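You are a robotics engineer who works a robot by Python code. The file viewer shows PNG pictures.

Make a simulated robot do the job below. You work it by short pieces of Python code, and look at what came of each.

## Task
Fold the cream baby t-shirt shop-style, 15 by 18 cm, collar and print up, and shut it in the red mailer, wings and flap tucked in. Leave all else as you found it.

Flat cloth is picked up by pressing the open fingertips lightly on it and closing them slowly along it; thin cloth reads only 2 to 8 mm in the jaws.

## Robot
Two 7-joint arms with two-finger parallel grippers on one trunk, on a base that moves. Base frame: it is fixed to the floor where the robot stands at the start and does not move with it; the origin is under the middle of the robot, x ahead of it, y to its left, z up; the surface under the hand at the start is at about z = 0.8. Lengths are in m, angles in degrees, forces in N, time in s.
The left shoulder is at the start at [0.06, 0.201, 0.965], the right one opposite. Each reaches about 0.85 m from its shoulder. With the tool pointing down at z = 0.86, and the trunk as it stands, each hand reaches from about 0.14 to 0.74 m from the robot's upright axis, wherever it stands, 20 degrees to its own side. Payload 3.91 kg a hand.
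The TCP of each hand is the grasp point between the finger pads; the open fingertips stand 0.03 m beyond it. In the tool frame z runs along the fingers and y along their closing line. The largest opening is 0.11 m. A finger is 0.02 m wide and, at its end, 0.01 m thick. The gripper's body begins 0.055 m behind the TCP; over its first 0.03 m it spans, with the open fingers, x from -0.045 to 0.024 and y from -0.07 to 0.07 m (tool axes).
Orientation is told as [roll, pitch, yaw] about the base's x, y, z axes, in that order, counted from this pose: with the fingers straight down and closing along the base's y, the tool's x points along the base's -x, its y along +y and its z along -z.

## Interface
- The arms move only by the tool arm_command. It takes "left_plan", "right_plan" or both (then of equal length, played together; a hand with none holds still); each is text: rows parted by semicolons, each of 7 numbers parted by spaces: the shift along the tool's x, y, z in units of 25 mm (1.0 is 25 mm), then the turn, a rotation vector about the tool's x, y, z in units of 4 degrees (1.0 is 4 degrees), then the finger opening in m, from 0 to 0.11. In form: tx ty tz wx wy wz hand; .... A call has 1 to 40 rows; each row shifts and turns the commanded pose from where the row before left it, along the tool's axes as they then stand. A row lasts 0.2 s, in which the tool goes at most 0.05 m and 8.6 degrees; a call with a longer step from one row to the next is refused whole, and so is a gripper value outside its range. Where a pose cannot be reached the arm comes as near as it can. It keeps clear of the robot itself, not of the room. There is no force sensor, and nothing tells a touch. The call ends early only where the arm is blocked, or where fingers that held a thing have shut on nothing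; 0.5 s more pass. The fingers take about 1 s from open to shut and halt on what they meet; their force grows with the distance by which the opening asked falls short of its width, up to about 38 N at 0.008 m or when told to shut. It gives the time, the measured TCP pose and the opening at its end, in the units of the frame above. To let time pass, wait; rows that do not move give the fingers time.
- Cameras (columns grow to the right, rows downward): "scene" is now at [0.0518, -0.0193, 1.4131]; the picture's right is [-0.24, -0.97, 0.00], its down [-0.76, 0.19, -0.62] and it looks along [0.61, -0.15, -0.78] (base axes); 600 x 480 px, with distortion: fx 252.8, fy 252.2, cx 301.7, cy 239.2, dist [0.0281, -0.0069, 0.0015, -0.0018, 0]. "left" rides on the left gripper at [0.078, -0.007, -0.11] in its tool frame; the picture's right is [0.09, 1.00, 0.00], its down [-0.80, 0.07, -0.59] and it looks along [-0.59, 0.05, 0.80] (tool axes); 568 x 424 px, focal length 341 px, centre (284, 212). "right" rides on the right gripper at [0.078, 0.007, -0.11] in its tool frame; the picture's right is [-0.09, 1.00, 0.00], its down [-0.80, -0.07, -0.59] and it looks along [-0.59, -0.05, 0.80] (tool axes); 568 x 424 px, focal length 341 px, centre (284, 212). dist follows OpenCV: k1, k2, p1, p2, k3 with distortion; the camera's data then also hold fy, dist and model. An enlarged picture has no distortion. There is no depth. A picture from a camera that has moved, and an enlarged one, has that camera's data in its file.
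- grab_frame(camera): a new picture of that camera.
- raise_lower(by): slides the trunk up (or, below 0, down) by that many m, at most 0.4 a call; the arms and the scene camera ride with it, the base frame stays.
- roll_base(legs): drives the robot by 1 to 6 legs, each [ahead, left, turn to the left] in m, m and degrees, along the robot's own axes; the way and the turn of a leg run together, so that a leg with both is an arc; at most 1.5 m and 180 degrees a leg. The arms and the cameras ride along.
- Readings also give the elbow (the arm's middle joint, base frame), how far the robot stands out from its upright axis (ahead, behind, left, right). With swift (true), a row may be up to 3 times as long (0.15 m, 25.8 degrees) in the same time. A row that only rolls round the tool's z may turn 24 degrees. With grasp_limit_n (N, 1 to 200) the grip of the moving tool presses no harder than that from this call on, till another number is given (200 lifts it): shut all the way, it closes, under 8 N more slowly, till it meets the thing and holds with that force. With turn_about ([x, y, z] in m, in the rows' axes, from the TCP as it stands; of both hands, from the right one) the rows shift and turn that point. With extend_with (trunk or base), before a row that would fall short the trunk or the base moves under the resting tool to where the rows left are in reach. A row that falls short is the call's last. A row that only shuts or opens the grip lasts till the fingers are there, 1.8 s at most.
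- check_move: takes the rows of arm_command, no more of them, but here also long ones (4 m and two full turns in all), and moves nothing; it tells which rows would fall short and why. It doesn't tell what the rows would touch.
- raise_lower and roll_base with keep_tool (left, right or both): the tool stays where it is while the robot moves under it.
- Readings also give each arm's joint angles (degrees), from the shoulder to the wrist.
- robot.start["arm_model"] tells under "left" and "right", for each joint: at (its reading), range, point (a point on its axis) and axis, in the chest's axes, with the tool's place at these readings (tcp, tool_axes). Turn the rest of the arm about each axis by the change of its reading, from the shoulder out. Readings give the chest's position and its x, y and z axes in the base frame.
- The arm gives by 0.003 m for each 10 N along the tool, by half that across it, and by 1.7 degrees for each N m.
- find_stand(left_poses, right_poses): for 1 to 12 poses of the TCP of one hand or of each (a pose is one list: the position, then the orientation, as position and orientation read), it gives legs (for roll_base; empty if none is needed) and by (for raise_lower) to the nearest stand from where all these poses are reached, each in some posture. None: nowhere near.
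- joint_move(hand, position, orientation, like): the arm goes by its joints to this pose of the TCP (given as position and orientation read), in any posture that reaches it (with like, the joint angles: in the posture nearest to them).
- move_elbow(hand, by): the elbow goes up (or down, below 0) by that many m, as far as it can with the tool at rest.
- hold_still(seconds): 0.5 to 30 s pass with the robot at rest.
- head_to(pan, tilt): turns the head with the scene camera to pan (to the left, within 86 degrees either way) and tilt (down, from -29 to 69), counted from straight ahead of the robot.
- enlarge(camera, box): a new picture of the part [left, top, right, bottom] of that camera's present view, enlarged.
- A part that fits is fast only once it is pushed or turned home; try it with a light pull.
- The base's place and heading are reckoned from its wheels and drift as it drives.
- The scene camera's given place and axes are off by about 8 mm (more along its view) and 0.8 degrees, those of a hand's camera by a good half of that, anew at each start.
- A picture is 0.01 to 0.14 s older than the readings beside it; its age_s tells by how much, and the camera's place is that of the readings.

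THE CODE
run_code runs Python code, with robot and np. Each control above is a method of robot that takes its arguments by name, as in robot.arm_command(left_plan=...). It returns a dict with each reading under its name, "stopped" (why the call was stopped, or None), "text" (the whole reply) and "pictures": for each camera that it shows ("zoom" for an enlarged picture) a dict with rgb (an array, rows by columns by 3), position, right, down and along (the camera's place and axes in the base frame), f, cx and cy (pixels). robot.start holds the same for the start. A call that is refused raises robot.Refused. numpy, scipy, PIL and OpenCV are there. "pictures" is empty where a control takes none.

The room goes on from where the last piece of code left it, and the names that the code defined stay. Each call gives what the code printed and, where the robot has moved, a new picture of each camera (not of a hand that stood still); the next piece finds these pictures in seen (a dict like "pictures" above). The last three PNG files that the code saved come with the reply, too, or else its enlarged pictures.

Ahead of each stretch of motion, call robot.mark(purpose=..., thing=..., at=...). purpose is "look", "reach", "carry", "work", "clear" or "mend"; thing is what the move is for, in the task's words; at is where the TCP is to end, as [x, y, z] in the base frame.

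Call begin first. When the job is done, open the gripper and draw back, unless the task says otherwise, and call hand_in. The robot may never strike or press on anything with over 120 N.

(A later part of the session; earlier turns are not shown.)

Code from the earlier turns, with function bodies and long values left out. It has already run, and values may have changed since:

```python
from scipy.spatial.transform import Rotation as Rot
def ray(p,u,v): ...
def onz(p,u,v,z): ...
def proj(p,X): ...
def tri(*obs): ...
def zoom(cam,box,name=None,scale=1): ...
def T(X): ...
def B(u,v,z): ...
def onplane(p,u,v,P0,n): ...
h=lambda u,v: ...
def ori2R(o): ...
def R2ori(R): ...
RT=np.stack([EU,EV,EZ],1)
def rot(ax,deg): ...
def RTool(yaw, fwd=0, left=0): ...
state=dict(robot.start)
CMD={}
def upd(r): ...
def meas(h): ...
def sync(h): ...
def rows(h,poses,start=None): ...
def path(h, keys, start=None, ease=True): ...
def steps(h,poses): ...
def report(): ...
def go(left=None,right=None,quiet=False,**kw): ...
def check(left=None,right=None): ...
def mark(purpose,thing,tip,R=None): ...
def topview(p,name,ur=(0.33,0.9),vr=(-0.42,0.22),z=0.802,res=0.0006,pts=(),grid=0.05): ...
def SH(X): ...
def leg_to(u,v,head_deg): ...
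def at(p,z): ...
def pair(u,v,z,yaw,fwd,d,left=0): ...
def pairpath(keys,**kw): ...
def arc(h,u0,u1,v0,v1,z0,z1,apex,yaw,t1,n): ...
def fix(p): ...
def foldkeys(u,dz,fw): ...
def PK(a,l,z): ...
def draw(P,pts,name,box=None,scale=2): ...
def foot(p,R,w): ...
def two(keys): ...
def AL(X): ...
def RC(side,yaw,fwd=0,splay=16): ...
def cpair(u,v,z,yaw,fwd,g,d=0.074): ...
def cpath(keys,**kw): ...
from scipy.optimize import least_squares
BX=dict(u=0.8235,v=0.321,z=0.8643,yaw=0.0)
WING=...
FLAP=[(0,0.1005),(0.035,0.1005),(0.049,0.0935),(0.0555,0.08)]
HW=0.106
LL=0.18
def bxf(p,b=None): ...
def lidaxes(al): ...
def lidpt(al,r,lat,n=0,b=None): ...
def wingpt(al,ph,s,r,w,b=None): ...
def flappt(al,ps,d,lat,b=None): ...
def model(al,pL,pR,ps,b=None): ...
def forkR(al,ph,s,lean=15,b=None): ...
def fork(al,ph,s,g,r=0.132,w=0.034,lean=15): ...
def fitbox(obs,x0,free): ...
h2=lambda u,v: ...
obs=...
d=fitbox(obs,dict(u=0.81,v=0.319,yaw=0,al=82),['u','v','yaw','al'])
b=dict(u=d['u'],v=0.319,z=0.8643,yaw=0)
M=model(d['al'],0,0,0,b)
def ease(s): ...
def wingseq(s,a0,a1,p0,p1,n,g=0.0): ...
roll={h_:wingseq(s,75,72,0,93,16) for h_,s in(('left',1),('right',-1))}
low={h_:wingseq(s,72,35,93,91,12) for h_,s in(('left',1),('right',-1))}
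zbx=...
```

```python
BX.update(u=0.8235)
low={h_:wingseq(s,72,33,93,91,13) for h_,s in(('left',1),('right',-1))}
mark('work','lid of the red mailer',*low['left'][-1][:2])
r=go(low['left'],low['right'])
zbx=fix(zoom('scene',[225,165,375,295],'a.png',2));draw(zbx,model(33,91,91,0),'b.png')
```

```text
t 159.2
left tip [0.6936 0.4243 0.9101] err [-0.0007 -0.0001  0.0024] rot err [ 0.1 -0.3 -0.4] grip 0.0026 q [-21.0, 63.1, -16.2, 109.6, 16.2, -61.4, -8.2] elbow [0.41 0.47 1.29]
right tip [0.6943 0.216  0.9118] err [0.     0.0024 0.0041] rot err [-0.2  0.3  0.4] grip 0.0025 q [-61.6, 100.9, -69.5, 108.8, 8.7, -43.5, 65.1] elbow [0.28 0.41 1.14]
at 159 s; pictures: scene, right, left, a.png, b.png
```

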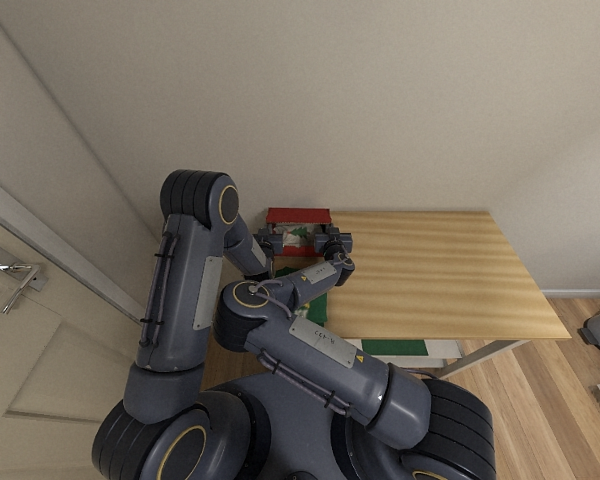

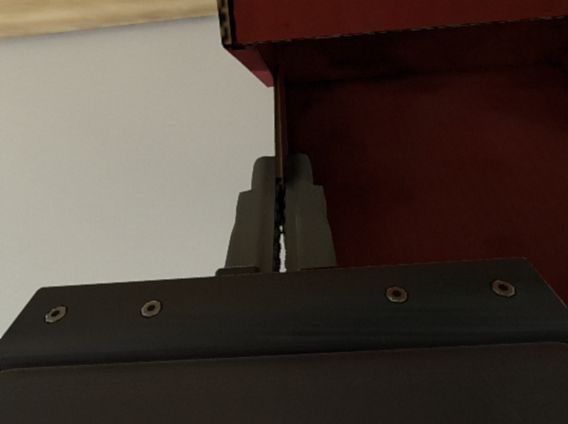

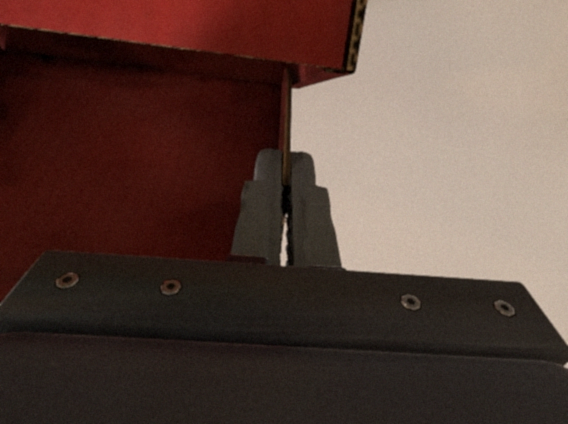

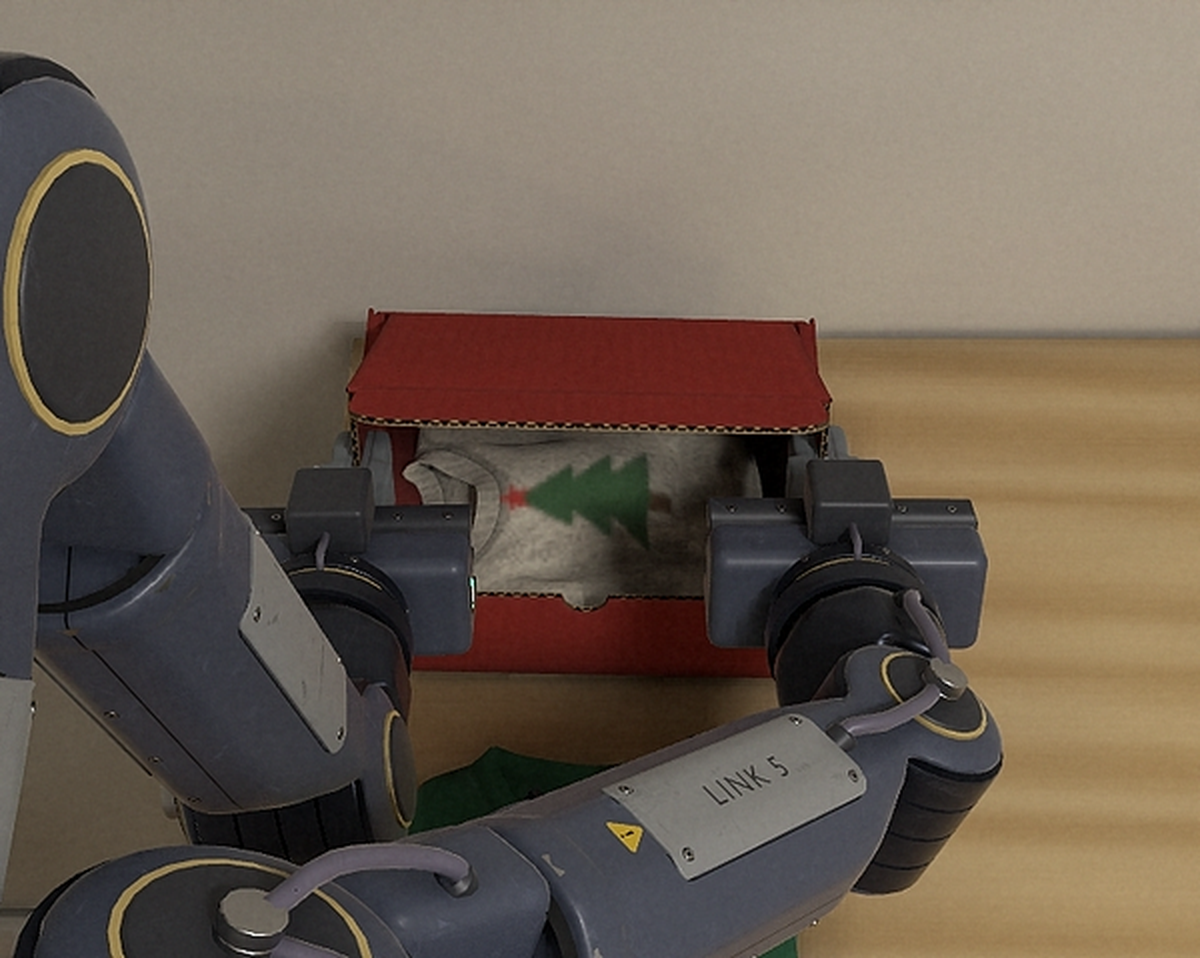

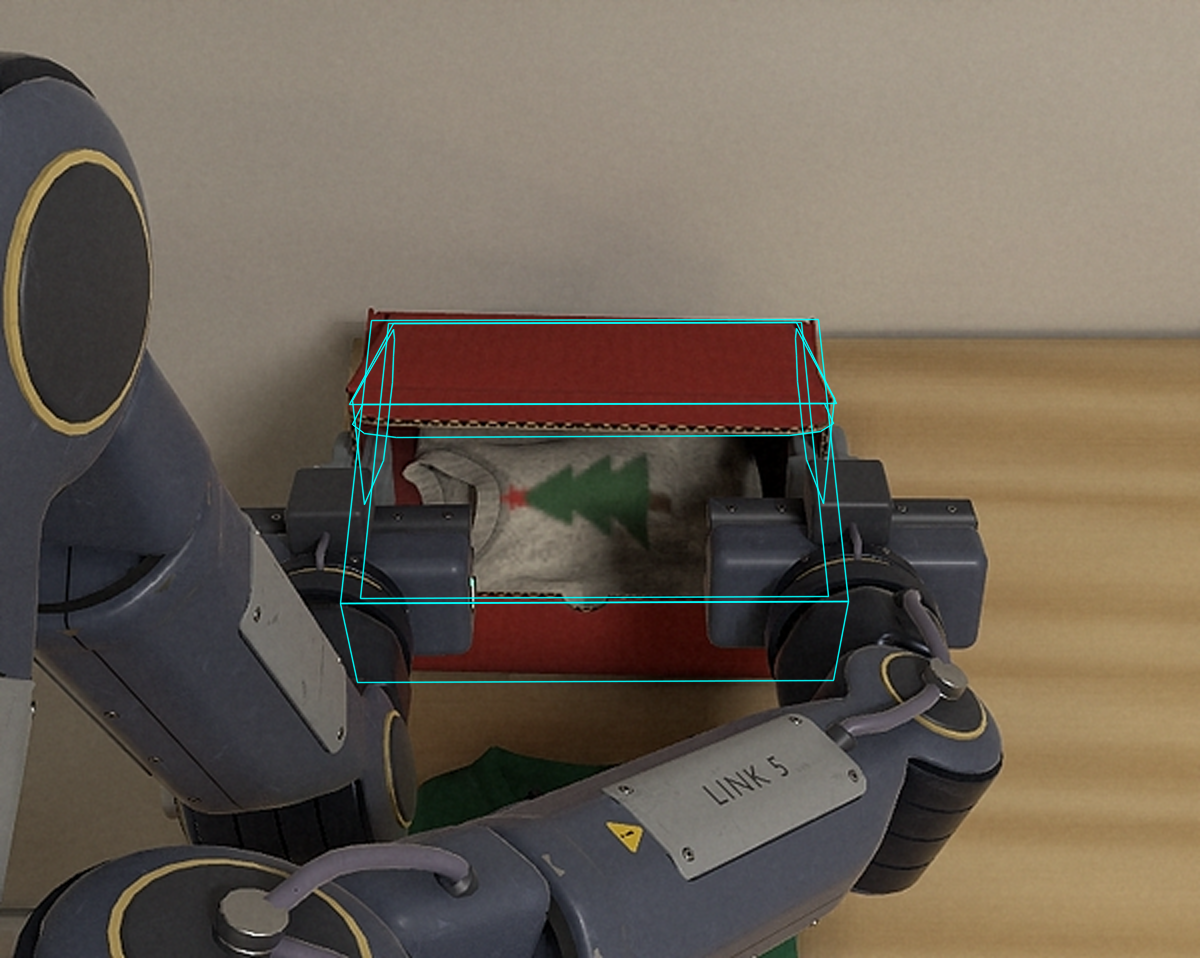

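```python
obs=[(zbx,lambda d,b:bxf((0.001,0.1175,0),b),h2(368,310)),(zbx,lambda d,b:bxf((0.001,-0.1175,0),b),h2(816,320)),(zbx,lambda d,b:bxf((-0.184,0.011,0),b),h2(563,596)),(zbx,lambda d,b:bxf((-0.184,-0.011,0),b),h2(608,597)),
 (zbx,lambda d,b:lidpt(d['al'],LL,HW,-0.003,b),h2(347,387)),(zbx,lambda d,b:lidpt(d['al'],LL,-HW,-0.003,b),h2(833,398)),(zbx,lambda d,b:flappt(d['al'],0,0.0555,0,b),h2(590,430))]
d=fitbox(obs,dict(u=0.82,v=0.319,yaw=0,al=33),['u','v','yaw','al'])
b=dict(u=d['u'],v=d['v']+0.003,z=0.8643,yaw=d['yaw'])
M=model(d['al'],91,91,0,b);draw(seen['left'],M,'b.png');draw(seen['right'],M,'c.png')
AM=robot.start['arm_model']
def fk(h,q):
    m=AM[h];R=np.eye(3);t=np.zeros(3);pts=[]
    for i in range(7):
        a=R@np.array(m['axis'][i]);p=R@np.array(m['point'][i])+t;pts.append(p)
        Q=rot(a,q[i]-m['at'][i]);R=Q@R;t=Q@(t-p)+p
    C=np.array(state['chest axes']).T;c=np.array(state['chest position'])
    tcp=R@np.array(m['tcp'])+t;Rt=RT.T@C@R@np.array(m['tool_axes']).T
    return T(C@tcp+c)+0.03*Rt[:,2],Rt,[T(C@p+c) for p in pts]
def ik(h,p,R,q0,elbow=None,we=0.02):
    lo,hi=np.array(AM[h]['range']).T
    def f(q):
        P,Q,pts=fk(h,q);r_=list(P-p)+list(0.2*Rot.from_matrix(Q@R.T).as_rotvec())+list(1e-5*(q-q0))
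        if elbow is not None: r_+=list(we*(pts[3]-elbow))
        return r_
    s=least_squares(f,np.clip(q0,lo+.1,hi-.1),bounds=(lo,hi));P,Q,pts=fk(h,s.x)
    return s.x,np.linalg.norm(s.fun[:6]),pts[3]
print(fk('right',state['right_joint angles'])[0],meas('right')[0])
def clampR(al,s,yaw,b=None):
    b=b or BX;e,nn=lidaxes(al);y_=np.radians(yaw);o=np.array([0,s,0.])
    z=-(o*np.cos(y_)+e*np.sin(y_));x=e*np.cos(y_)*1.0-o*np.sin(y_); x=-x if False else x
    return rot([0,0,1],b['yaw'])@np.stack([x,np.cross(z,x),z],1)
q=np.array(state['right_joint angles'])
for el_ in([0.33,0.3,1.28],[0.38,0.15,1.3],[0.36,0.0,1.25]):
    q,e_,E=ik('right',*meas('right'),q,np.array(el_));print(q.round(),round(e_,4),E.round(2))
```

```text
{'u': 0.8263, 'v': 0.3188, 'yaw': -0.9698, 'al': 32.9641} [ 2.4  2.6  0.5 -0.7  0.5 -0.6  1.5 -0.8 -1.3  1.2 -1.1 -1.7 -2.4  0.4]
[0.6932 0.2159 0.9133] [0.6943 0.216  0.9118]
[-46.  76. -45. 108.  17. -51.  23.] 0.0 [0.35 0.31 1.26]
[-21.  63. -14. 108.  18. -60. -11.] 0.0 [0.41 0.16 1.29]
[  8.  64.  20. 108.  13. -68. -41.] 0.0 [0.43 0.02 1.23]
at 159 s; pictures: b.png, c.png
```

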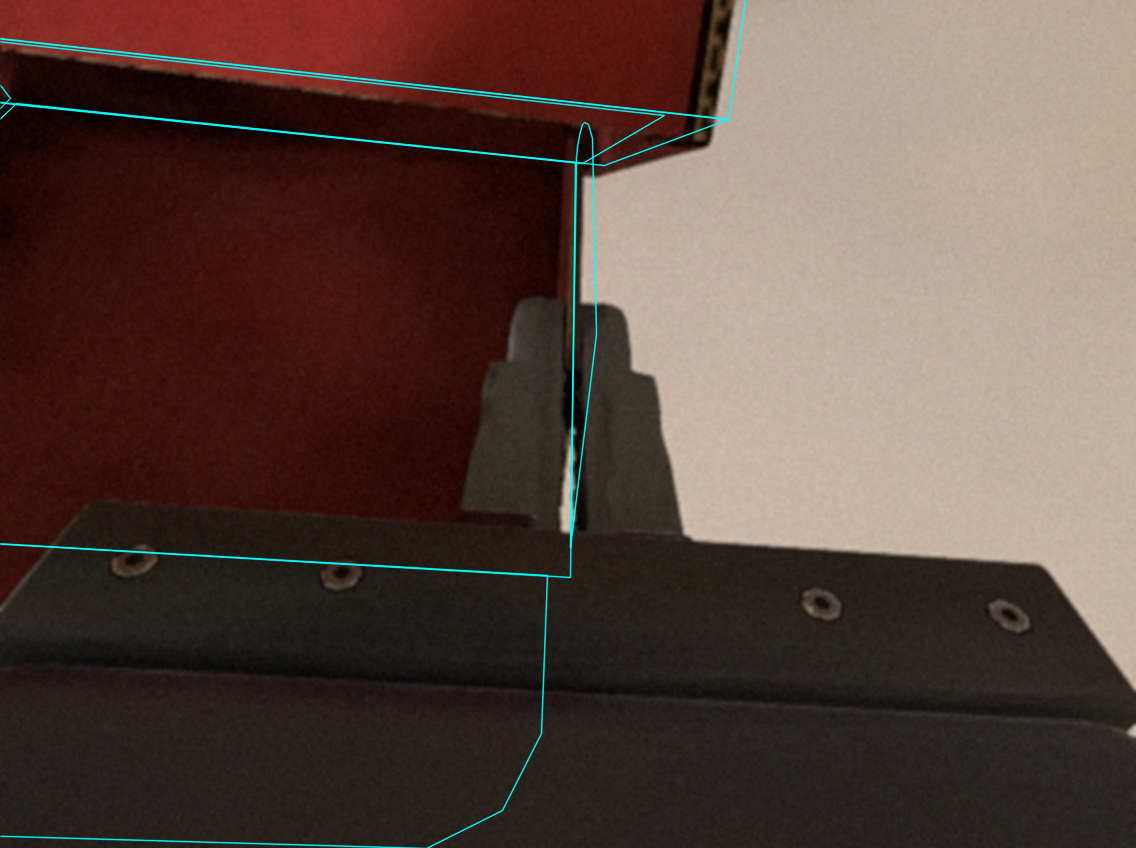

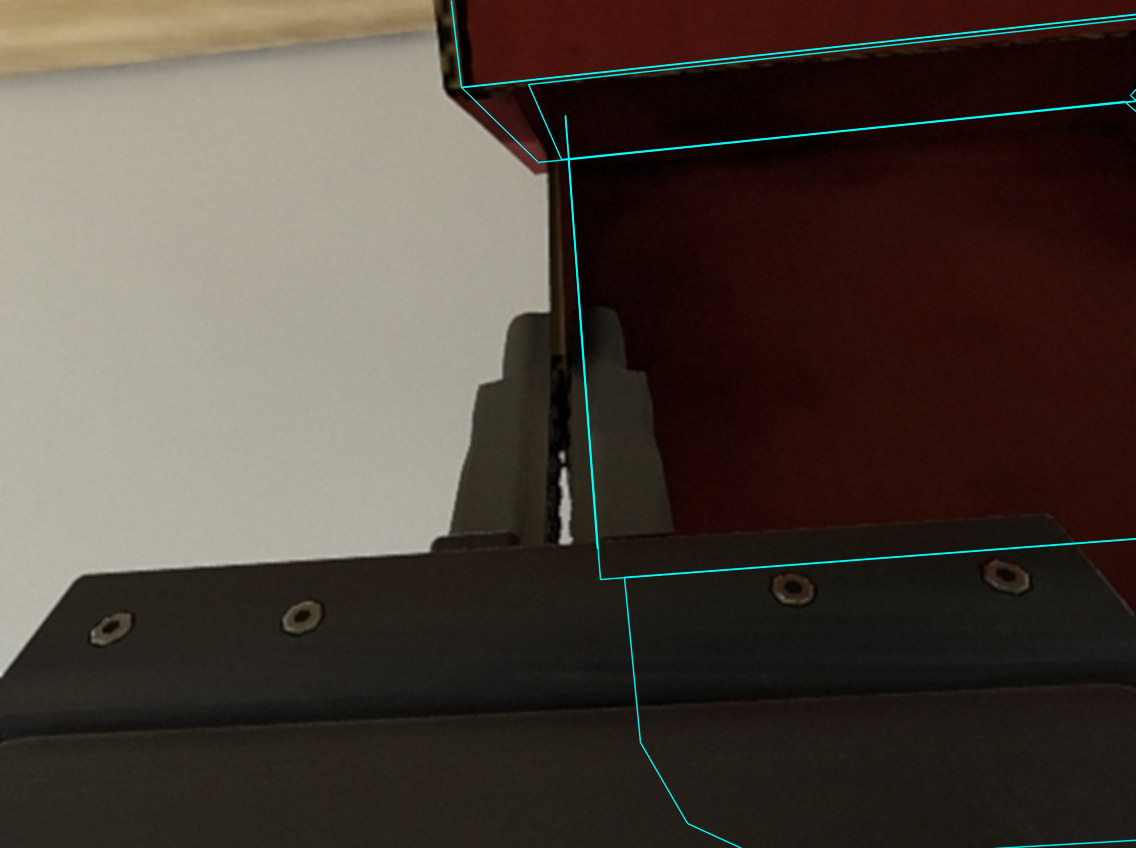

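```python
def fitbox(obs,x0,free):
    def res(x):
        d=dict(x0); d.update(zip(free,x)); b=dict(u=d['u'],v=d['v'],z=d['z'],yaw=d['yaw']); out=[]
        for P,f,uv in obs:
            X=B(*f(d,b)); dist=np.linalg.norm(X-P['position']); out+=list((proj(P,X)-np.array(uv))*dist/P['f']*1000)
        return out
    s=least_squares(res,[x0[k] for k in free],x_scale=[0.01 if k in'uvz' else 5 for k in free]); d=dict(x0); d.update(zip(free,s.x)); print({k:round(float(v),4) for k,v in d.items()},np.round(s.fun,1)); return d
def fix2(p): q=dict(p); q['position']=np.array(p['position'])+B(0,0.003,0); return q
zb2=fix2(zbx);PL=seen['left'];PR=seen['right']
obs2=[(zb2,f,uv) for _,f,uv in obs]+[(PL,lambda d,b:bxf((-0.185,0.1175,0),b),h2(711,143)),(PR,lambda d,b:bxf((-0.185,-0.1175,0),b),h2(445,93)),(PL,lambda d,b:bxf((0.001,0.1175,0),b),h2(603,175)),(PR,lambda d,b:bxf((0.001,-0.1175,0),b),h2(537,173))]
d=fitbox(obs2,dict(u=0.82,v=0.319,z=0.8643,yaw=0,al=33),['u','v','z','yaw','al'])
BX.update(u=d['u'],v=d['v'],z=d['z'],yaw=d['yaw']);AL0=d['al']
def clamp(al,s,r=0.124,lat=0.088,n=0.0255,back=0.0,gam=35):
    R=forkR(al,0,s,90-gam); return lidpt(al,r,s*lat,n)-back*R[:,2],R
p0,R0_,_=CMD['right'];pc,Rc=clamp(AL0,-1)
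def mid(R1,R2,t): return Rot.from_rotvec(t*Rot.from_matrix(R2@R1.T).as_rotvec()).as_matrix()@R1
p1=p0-0.04*R0_[:,2]
keys=[(3,p1,R0_,0.014),(4,p1+[-0.005,-0.055,0.004],mid(R0_,Rc,0.16),0.02),(8,clamp(AL0,-1,back=0.085)[0]+[0,-0.01,0.005],mid(R0_,Rc,0.7),0.06),(6,*clamp(AL0,-1,back=0.06),0.072)]
pr=[(p0,R0_,0.014)]+path('right',keys,start=(p0,R0_,0.014))
print(steps('right',pr),pc)
q=np.array([-21,63,-14,108,18,-60,-11.])
for p,R,g in pr[::3]+[(pc,Rc,0)]:
    q,e_,E=ik('right',p,R,q,np.array([0.38,0.03,1.25]));print(p,q.round(),round(e_,4),E.round(2))
check(right=pr+[(pc,Rc,0.072)])
```

```text
{'u': 0.8233, 'v': 0.3214, 'z': 0.8676, 'yaw': -0.8886, 'al': 32.9473} [ 2.2  2.4  1.4 -1.1  1.  -0.1  2.1 -0.4 -1.3  1.3  0.  -1.8 -1.8  0.4
  1.7 -0.3  2.1  2.7 -0.7 -0.9  0.6 -1.2]
(22, np.float64(0.0204), np.float64(7.26)) [0.704  0.2352 0.9137]
[0.6943 0.2136 0.9077] [  3.  64.  14. 108.  14. -67. -35.] 0.0 [0.43 0.04 1.24]
[0.6562 0.2138 0.92  ] [  5.  62.  17. 116.  14. -73. -36.] 0.0 [0.42 0.04 1.25]
[0.6516 0.1678 0.9229] [  7.  57.   5. 120.  -3. -70. -30.] 0.0 [0.4  0.02 1.27]
[0.6523 0.1576 0.9289] [  6.  55.  -6. 119. -23. -70. -29.] 0.0 [0.4  0.02 1.28]
[0.6567 0.1566 0.9395] [  5.  54. -16. 113. -45. -69. -29.] 0.0 [0.4  0.02 1.29]
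[0.662  0.1563 0.9452] [  4.  53. -22. 105. -63. -69. -28.] 0.0 [0.39 0.02 1.29]
[0.6694 0.1714 0.9388] [  5.  55. -22.  95. -79. -66. -30.] 0.0 [0.4  0.02 1.28]
[0.6743 0.1865 0.9324] [  6.  56. -19.  90. -88. -64. -30.] 0.0 [0.4  0.02 1.27]
[0.704  0.2352 0.9137] [  7.  61.  -9.  84. -89. -54. -30.] 0.0 [0.42 0.02 1.25]
R (23, np.float64(0.06), np.float64(7.26))
right hand would fall short: row 2, 3, 4, 5 (row 2: the arm would meet the other arm; short by 0.01 m and 0.0 degrees; another posture of the arm reaches the last pose; with extend_with the robot looks for a place from which the rows are in reach)
at 159 s; pictures: scene
```

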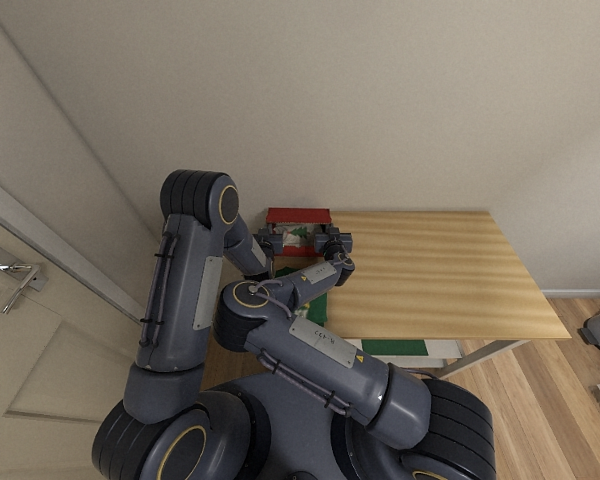

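```python
mark('clear','wings of the red mailer',p0,R0_)
r=go(right=[(p0,R0_,0.016)])
r=upd(robot.move_elbow(hand='right',by=0.17));print(r['stopped'],r['t']);report()
pr=path('right',keys)
check(right=pr+[(pc,Rc,0.072)])
```

```text
t 160.0
left tip [0.6935 0.4255 0.9091] err [-0.0008  0.0011  0.0015] rot err [0.2 0.2 0.1] grip 0.0025 q [-21.0, 63.0, -16.1, 109.5, 17.0, -60.8, -8.6] elbow [0.41 0.47 1.29]
right tip [0.6936 0.2131 0.9096] err [-0.0007 -0.0005  0.0019] rot err [0.1 0.1 0.2] grip 0.0155 q [-61.1, 101.1, -69.2, 108.9, 9.4, -44.2, 65.0] elbow [0.28 0.41 1.14]
None 160.7
left tip [0.6933 0.4251 0.9093] err [-0.001   0.0007  0.0016] rot err [0.2 0.1 0.1] grip 0.0025 q [-20.9, 63.4, -16.0, 109.4, 17.0, -61.1, -8.6] elbow [0.41 0.47 1.29]
right tip [0.6936 0.214  0.9095] err [-0.0007  0.0004  0.0019] rot err [ 0.1 -0.   0.3] grip 0.0155 q [-59.4, 97.3, -65.6, 108.8, 11.7, -45.2, 57.9] elbow [0.3  0.4  1.17]
R (22, np.float64(0.06), np.float64(7.26))
right hand would fall short: row 1, 2, 3, 4 (row 1: the arm would meet the other arm; short by 0.009 m and 0.0 degrees; another posture of the arm reaches the last pose; with extend_with the robot looks for a place from which the rows are in reach)
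at 161 s; pictures: scene, right
```

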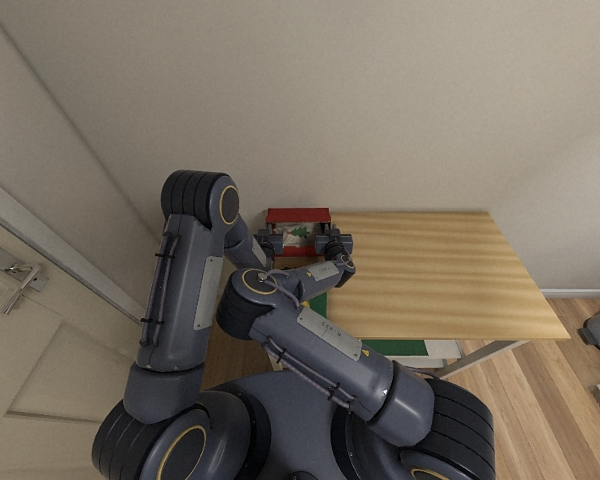

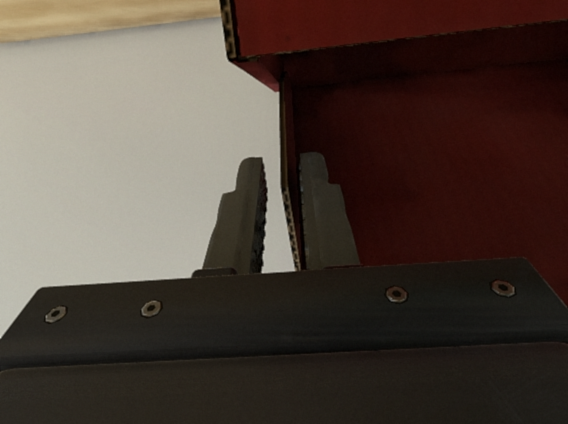

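```python
print(r['text'].split('\n')[0:3], r['text'][-300:])
Ry=rot([0,0,1],12)@R0_; Ry2=rot([0,0,1],22)@R0_
keys=[(2,p0+[-0.004,-0.002,0.001],Ry,0.03),(3,p1+[0,-0.012,0],Ry2,0.03),(4,p1+[-0.003,-0.058,0.006],mid(Ry2,Rc,0.2),0.035),(7,clamp(AL0,-1,back=0.085)[0]+[0,-0.008,0.004],mid(Ry2,Rc,0.72),0.062),(5,*clamp(AL0,-1,back=0.06),0.072)]
pr=path('right',keys)
check(right=pr+[(pc,Rc,0.072)])
q=np.array(state['right_joint angles'])
for p,R,g in pr[::2]+[(pc,Rc,0)]:
    q,e_,E=ik('right',p,R,q);print(p,q.round(),round(e_,4),E.round(2))
```

```text
['t: 160.7', 'left_position: [0.7525, 0.2371, 0.9186]', 'left_orientation: [-2.0, -71.9, -12.6]']  can: row 1
trunk travel left (down, up): [-0.549, 0.041]
robot x, y, heading: [0.1453, 0.2869, -15.4]
stands out: [0.63, 0.29, 0.29, 0.3]
chest position: [0.1469, 0.2876, 1.1067]
chest axes: [[0.9644, -0.2643, -0.0023], [0.2643, 0.9644, -0.0005], [0.0023, -0.0002, 1.0]]
head pan, tilt: [-0.1, 51.0]
R (22, np.float64(0.06), np.float64(7.09))
every row is in reach
[0.6931 0.213  0.9079] [-57.  97. -66. 109.   7. -52.  59.] 0.0 [0.31 0.39 1.16]
[0.6803 0.2095 0.9115] [-51.  96. -69. 112.  -3. -68.  60.] 0.0 [0.34 0.37 1.16]
[0.6562 0.2018 0.92  ] [-49.  96. -71. 116.  -9. -80.  60.] 0.0 [0.35 0.36 1.16]
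[0.654  0.1763 0.9232] [-42.  98. -76. 115. -11. -90.  56.] 0.0 [0.37 0.34 1.14]
[0.6532 0.1558 0.926 ] [-37. 101. -80. 113. -11. -98.  50.] 0.0 [0.39 0.32 1.12]
[0.6543 0.156  0.9315] [ -34.  103.  -84.  111.  -10. -104.   44.] 0.0 [0.4  0.31 1.1 ]
[0.6569 0.1566 0.9384] [ -31.  106.  -89.  107.  -10. -110.   37.] 0.0 [0.41 0.3  1.08]
[0.6603 0.1576 0.9434] [ -27.  107.  -94.  102.  -10. -115.   30.] 0.0 [0.41 0.29 1.06]
[0.6644 0.1616 0.9429] [ -25.  101.  -91.   97.  -21. -115.   14.] 0.0 [0.43 0.27 1.09]
[0.6708 0.1769 0.9365] [ -24.  102.  -93.   92.  -24. -115.    5.] 0.0 [0.43 0.27 1.09]
[0.6743 0.1865 0.9324] [ -25.  103.  -94.   90.  -23. -115.    2.] 0.0 [0.42 0.27 1.08]
[0.704  0.2352 0.9137] [ -28.  105.  -92.   84.  -21. -105.    4.] 0.0 [0.41 0.29 1.08]
at 161 s; pictures: scene
```

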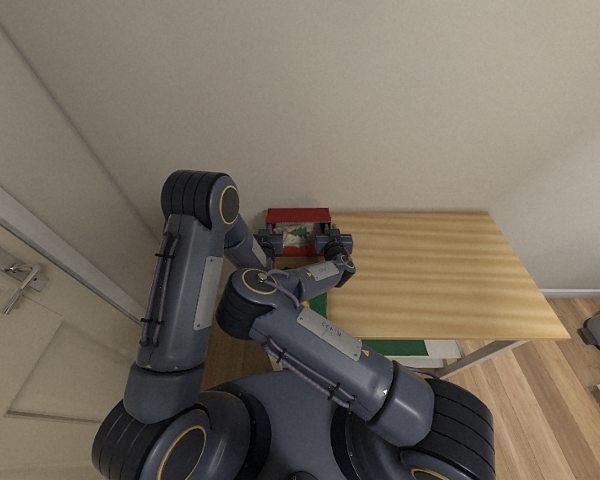

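```python
pr=path('right',keys[:3])
mark('reach','lid of the red mailer',pc,Rc)
r=go(right=pr)
E=T(state['right_elbow'])
if E[1]>0.2:
    r=upd(robot.move_elbow(hand='right',by=0.17));print(r['stopped'],r['t']);report()
```

```text
t 163.0
left tip [0.6933 0.4247 0.9093] err [-0.001   0.0003  0.0016] rot err [0.2 0.1 0.1] grip 0.0025 q [-21.0, 63.1, -16.0, 109.6, 17.0, -61.1, -8.6] elbow [0.41 0.47 1.29]
right tip [0.6522 0.1559 0.9279] err [-0.001   0.0001  0.0018] rot err [-0.   0.4  0.2] grip 0.0335 q [-37.1, 99.0, -79.3, 114.1, -12.6, -97.8, 49.3] elbow [0.39 0.32 1.12]
None 164.8
left tip [0.6934 0.4242 0.9093] err [-0.0009 -0.0002  0.0016] rot err [0.2 0.1 0. ] grip 0.0025 q [-21.0, 63.0, -16.0, 109.6, 17.0, -61.0, -8.7] elbow [0.41 0.47 1.29]
right tip [0.6527 0.1553 0.9275] err [-0.0005 -0.0005  0.0015] rot err [0.  0.2 0.1] grip 0.0335 q [-15.1, 60.6, -40.4, 114.0, -38.9, -76.1, 6.4] elbow [0.41 0.13 1.29]
at 165 s; pictures: scene, right
```

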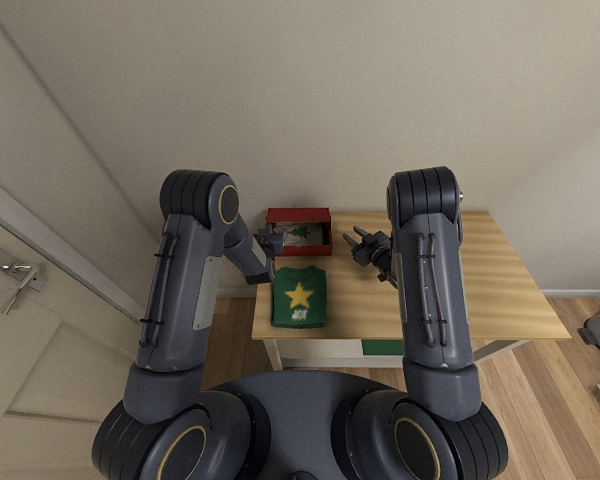

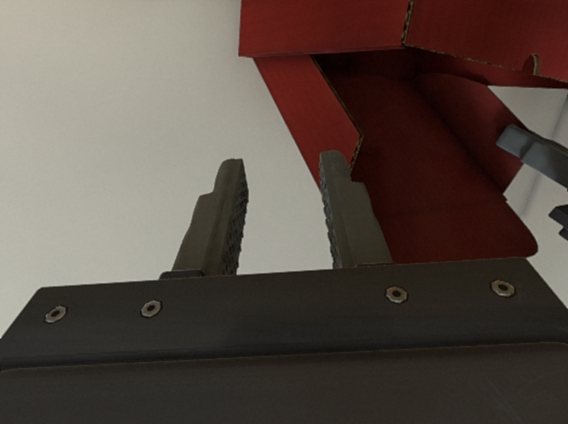

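```python
pr=path('right',[(7,clamp(AL0,-1,back=0.082)[0]+[0,-0.005,0.003],mid(CMD['right'][1],Rc,0.6),0.062),(6,*clamp(AL0,-1,back=0.055),0.072)])
check(right=pr)
r=go(right=pr)
zbx=fix2(fix(zoom('scene',[235,180,375,292],'a.png',2)))
M=model(AL0,91,88,0);draw(seen_:=robot.grab_frame(camera='right')['pictures']['right'],M+foot(pc,Rc,0.072),'c.png')
```

```text
R (13, np.float64(0.0073), np.float64(7.44))
every row is in reach
t 167.8
left tip [0.6933 0.4243 0.9093] err [-0.001  -0.0001  0.0016] rot err [0.2 0.1 0. ] grip 0.0025 q [-21.1, 62.9, -16.0, 109.7, 17.0, -61.0, -8.7] elbow [0.41 0.47 1.29]
right tip [0.6757 0.1902 0.9327] err [-0.0011 -0.0004  0.0019] rot err [0.2 0.1 0.1] grip 0.0725 q [-16.3, 69.9, -55.0, 90.2, -65.2, -88.3, -24.1] elbow [0.43 0.16 1.24]
at 168 s; pictures: scene, right, a.png, c.png
```

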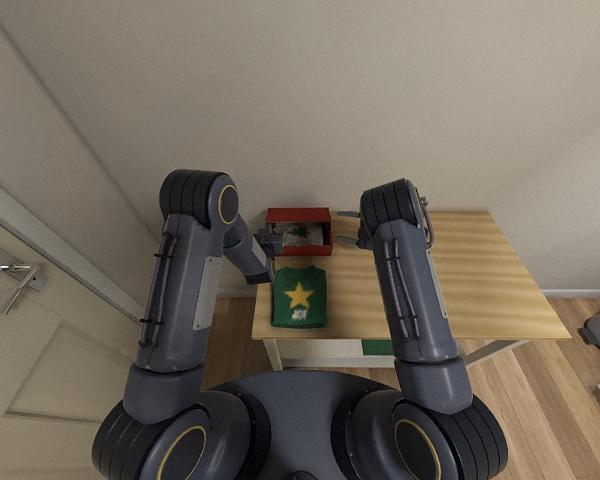

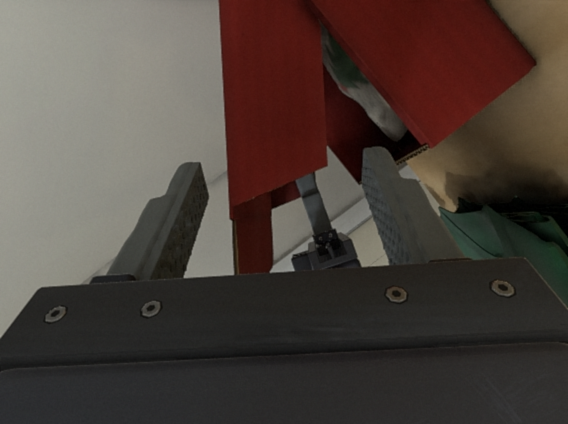

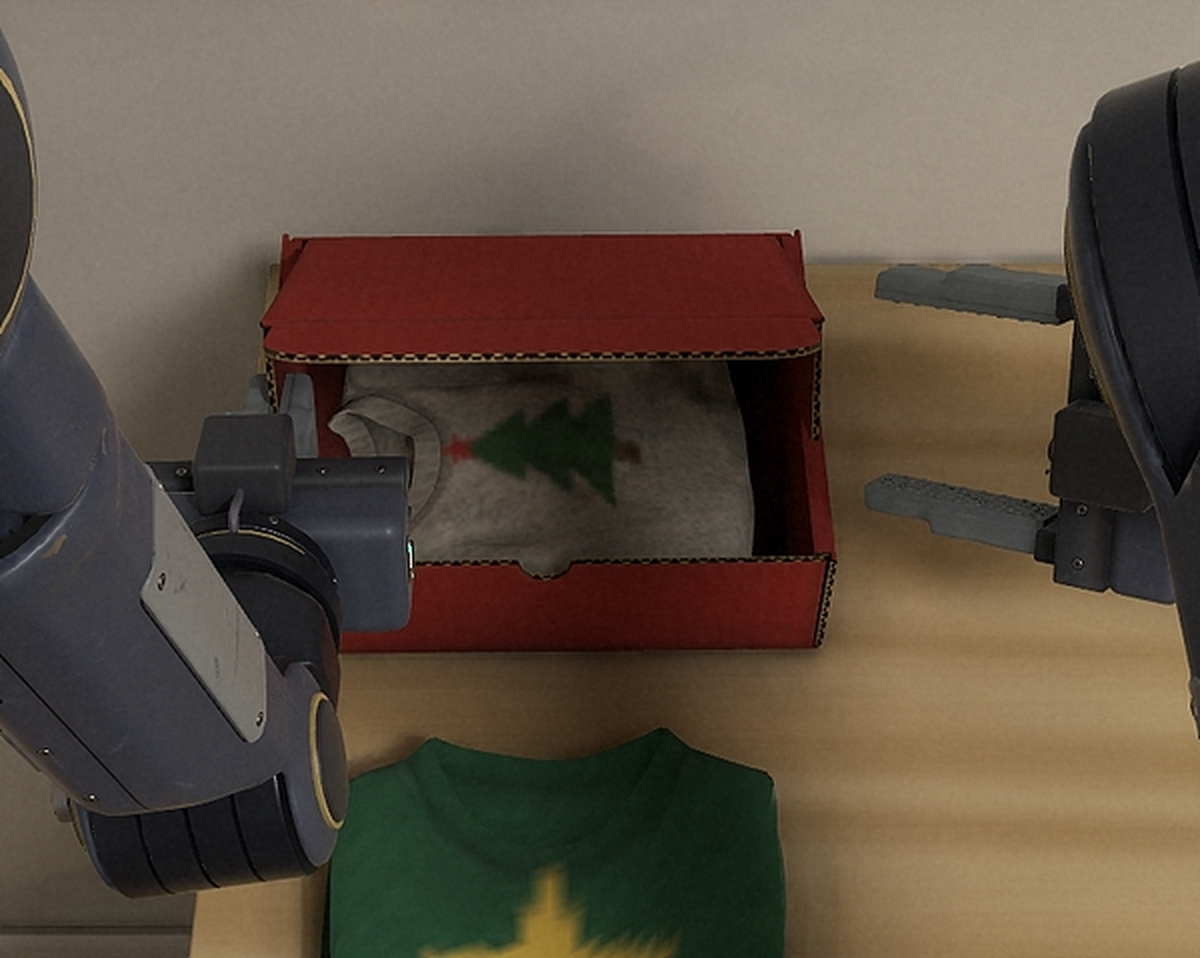

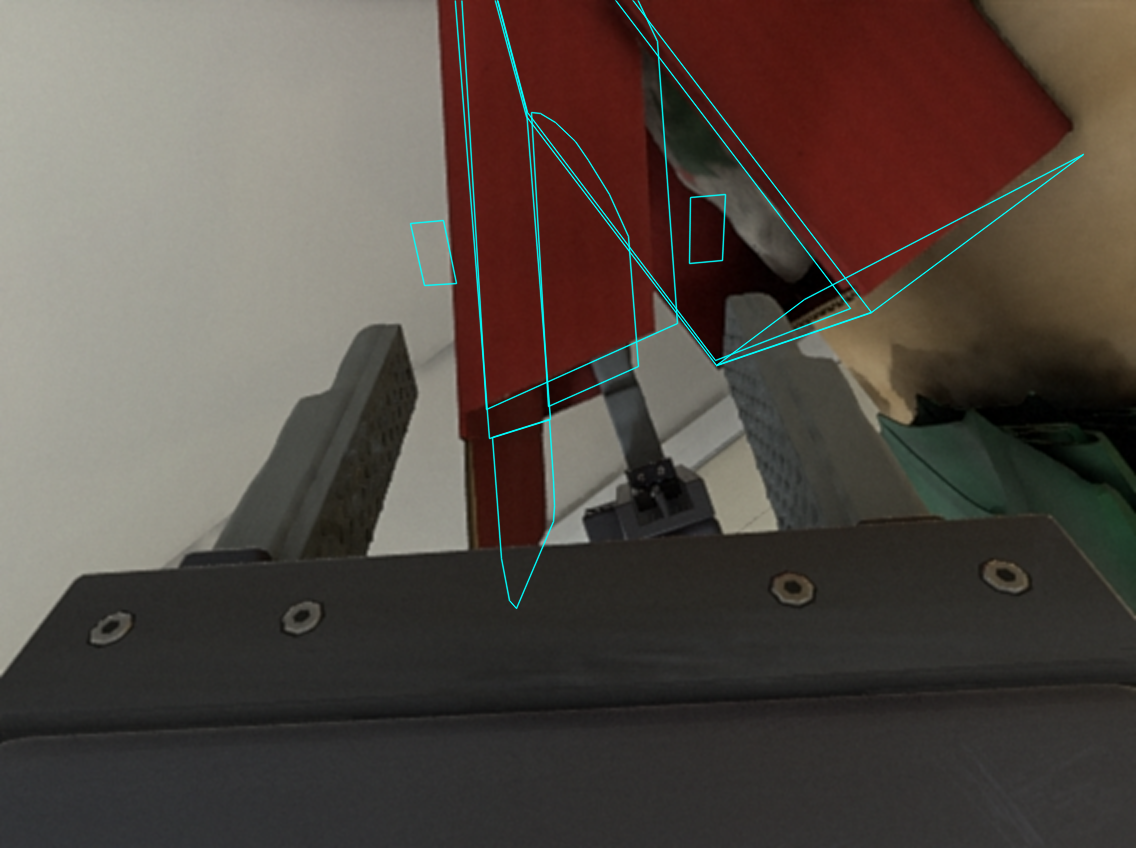

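```python
print(BX, AL0)
report()
```

```text
{'u': np.float64(0.8232539300335606), 'v': np.float64(0.3214038832010836), 'z': np.float64(0.8676201157429879), 'yaw': np.float64(-0.8885962274060019)} 32.94734539533174
left tip [0.6933 0.4243 0.9093] err [-0.001  -0.0001  0.0016] rot err [0.2 0.1 0. ] grip 0.0025 q [-21.1, 62.9, -16.0, 109.7, 17.0, -61.0, -8.7] elbow [0.41 0.47 1.29]
right tip [0.6757 0.1902 0.9327] err [-0.0011 -0.0004  0.0019] rot err [0.2 0.1 0.1] grip 0.0725 q [-16.3, 69.9, -55.0, 90.2, -65.2, -88.3, -24.1] elbow [0.43 0.16 1.24]
at 168 s; pictures: none, as the robot has not moved
```

```python
print(HW,LL,WING,FLAP)
print(zbx['rgb'].shape)
pr=robot.grab_frame(camera='right')['pictures']['right']
pl=robot.grab_frame(camera='left')['pictures']['left']
h2x=lambda x,y:((x+0.5)/2-0.5,(y+0.5)/2-0.5)
obs=[(zbx,lambda d,b:lidpt(d['al'],LL,HW,0,b),h2x(261,324)),
(zbx,lambda d,b:lidpt(d['al'],LL,-HW,0,b),h2x(825,320)),
(zbx,lambda d,b:flappt(d['al'],0,0.0555,0,b),h2x(545,361)),
(zbx,lambda d,b:bxf((-0.185,-0.118,0),b),h2x(837,555)),
(zbx,lambda d,b:bxf((0.002,0.118,0),b),h2x(284,236)),
(zbx,lambda d,b:bxf((0.002,-0.118,0),b),h2x(800,232)),
(pr,lambda d,b:lidpt(d['al'],LL,-HW,0,b),h2x(460,437)),
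(pr,lambda d,b:bxf((-0.185,-0.118,0),b),h2x(866,295)),
(pr,lambda d,b:bxf((-0.185,-0.117,-0.064),b),h2x(1072,128))]
x0=dict(BX,al=AL0)
d1=fitbox(obs,x0,['u','v','yaw','al'])
d2=fitbox(obs,x0,['u','v','yaw','al','z'])
b1={k:d1[k] for k in 'u v z yaw'.split()}
draw(zbx,model(d1['al'],91,91,0,b1),'a.png'); draw(pr,model(d1['al'],91,91,0,b1),'b.png'); draw(pl,model(d1['al'],91,91,0,b1),'c.png')
```

```text
0.106 0.18 [(0.0016, 0.003), (0.003, 0.008), (0.0085, 0.016), (0.021, 0.027), (0.032, 0.0335), (0.053, 0.044), (0.078, 0.0535), (0.153, 0.0535), (0.172, 0.0)] [(0, 0.1005), (0.035, 0.1005), (0.049, 0.0935), (0.0555, 0.08)]
(479, 600, 3)
{'u': 0.8252, 'v': 0.3252, 'z': 0.8676, 'yaw': 0.6819, 'al': 33.973} [-0.6  0.7  0.7 -0.5 -0.4 -1.7  1.9  1.1 -0.7  0.6  1.1 -0.4  1.8 -3.6
 -1.7  0.   0.4  2.2]
{'u': 0.8252, 'v': 0.3252, 'z': 0.8676, 'yaw': 0.6817, 'al': 33.9732} [-0.6  0.7  0.7 -0.5 -0.4 -1.7  1.9  1.1 -0.7  0.6  1.1 -0.4  1.8 -3.6
 -1.7  0.   0.4  2.2]
at 168 s; pictures: a.png, b.png, c.png
```

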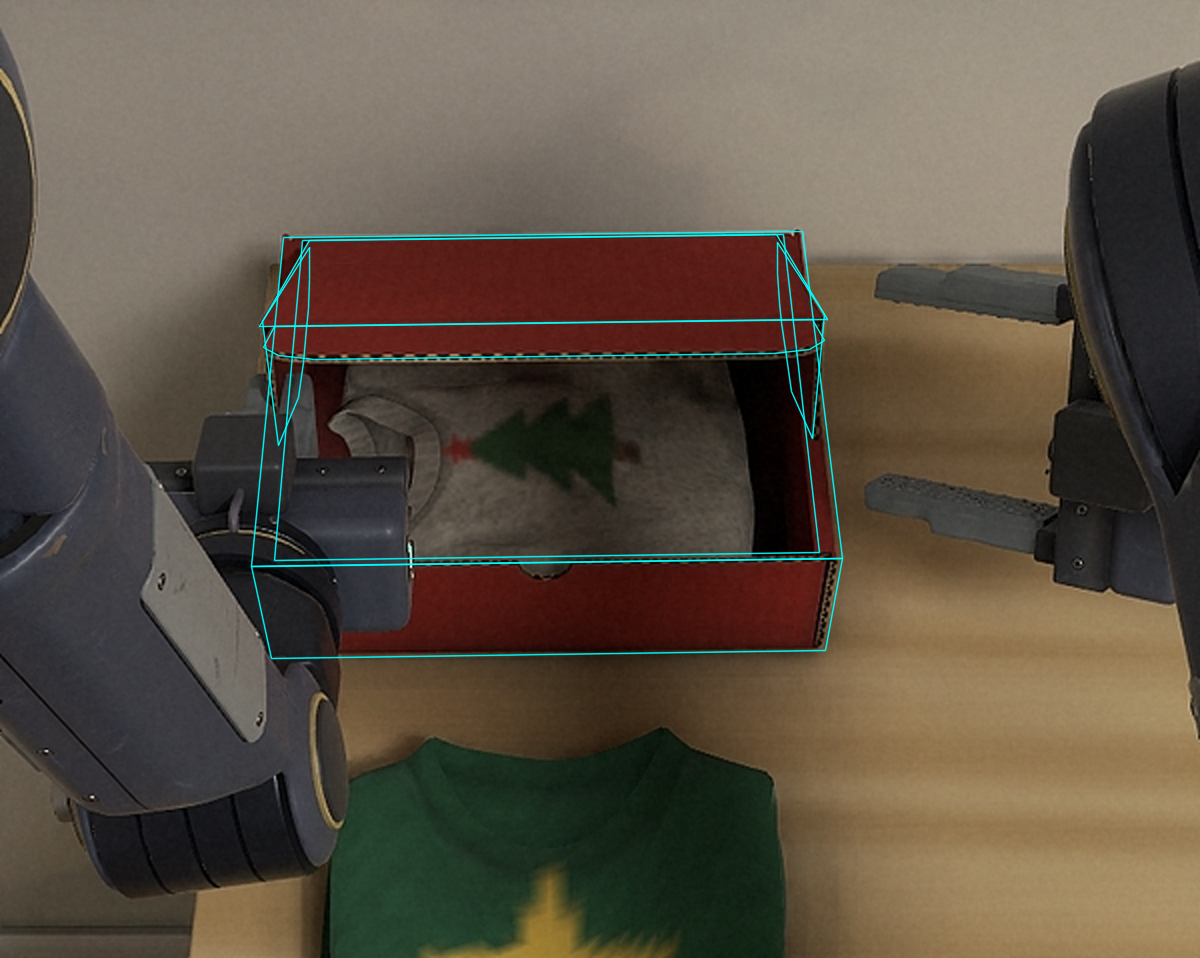

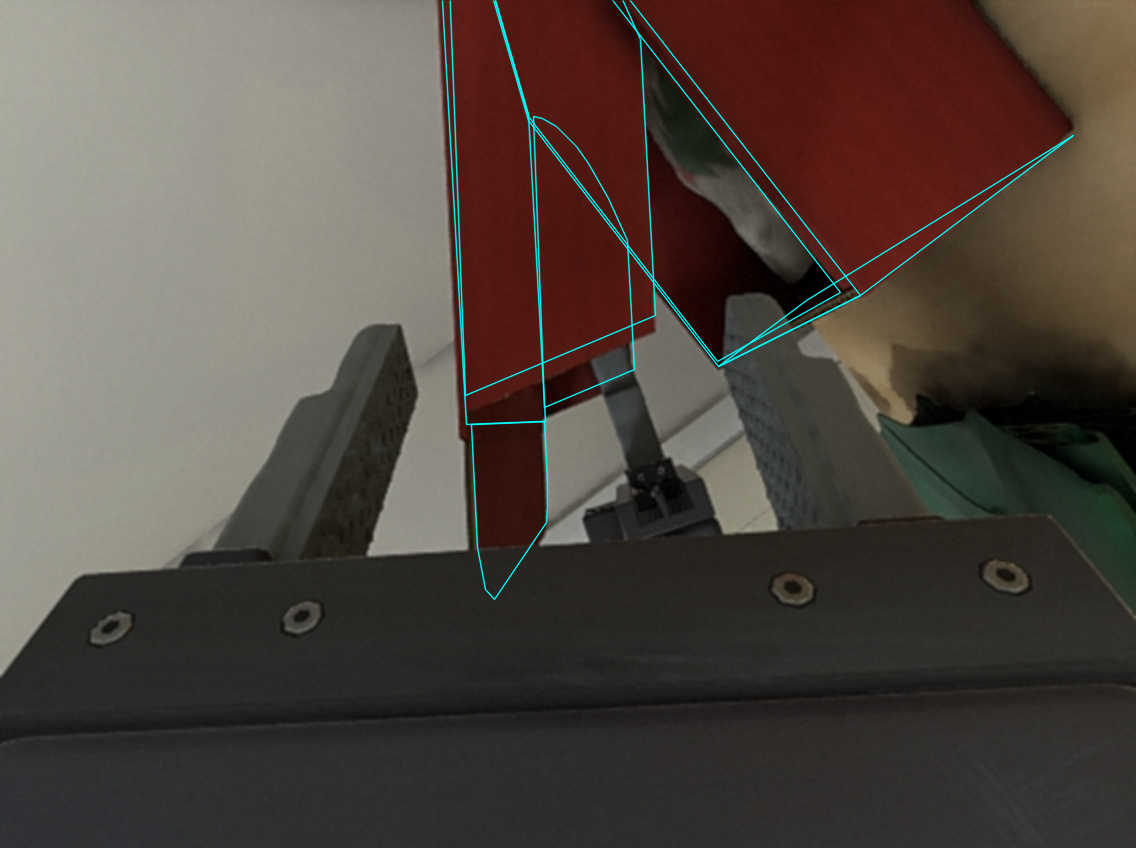

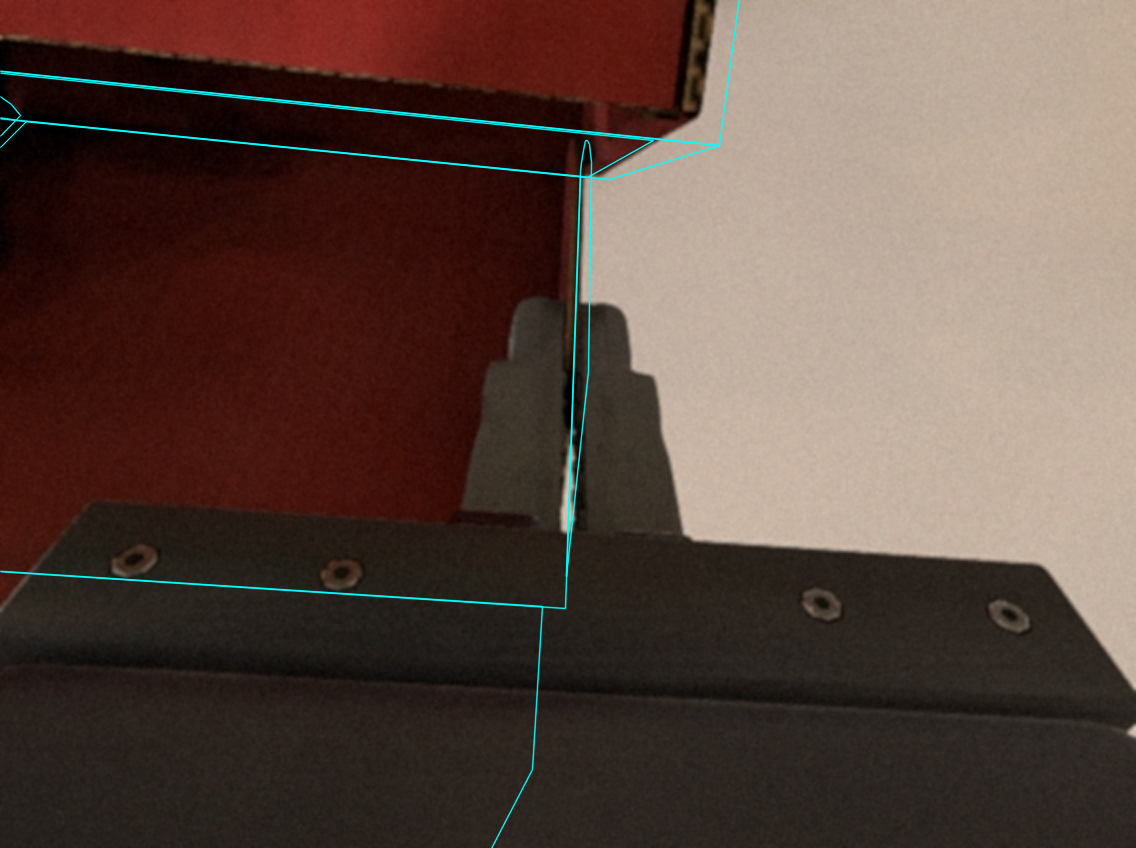

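```python
BX=dict(u=0.825,v=0.324,z=0.8676,yaw=0.6); AL0=34.1
pc,Rc=clamp(AL0,-1,r=0.125,lat=0.089,n=0.0255)
pm,_=clamp(AL0,-1,r=0.125,lat=0.089,n=0.0255,back=0.03)
print(pc,pm,CMD['right'][0])
pR=path('right',[(3,pm,Rc,0.072),(3,pc,Rc,0.070)])
check(right=pR)
mark('reach','red mailer lid',pc,Rc)
go(right=pR)
pr=robot.grab_frame(camera='right')['pictures']['right']
draw(pr,model(AL0,91,91,0),'b.png')
```

```text
[0.7081 0.2338 0.9166] [0.6941 0.209  0.9262] [0.6768 0.1906 0.9308]
R (6, np.float64(0.0125), np.float64(0.91))
every row is in reach
t 169.6
left tip [0.6934 0.4245 0.9092] err [-0.0009  0.0001  0.0015] rot err [0.3 0.1 0.1] grip 0.0025 q [-21.0, 63.0, -16.0, 109.7, 17.0, -61.0, -8.6] elbow [0.41 0.47 1.29]
right tip [0.7072 0.2336 0.9185] err [-0.0009 -0.0002  0.002 ] rot err [0.3 0.1 0.3] grip 0.0695 q [-17.9, 74.5, -52.7, 82.0, -62.9, -83.5, -18.7] elbow [0.43 0.17 1.22]
at 170 s; pictures: scene, right, b.png
```

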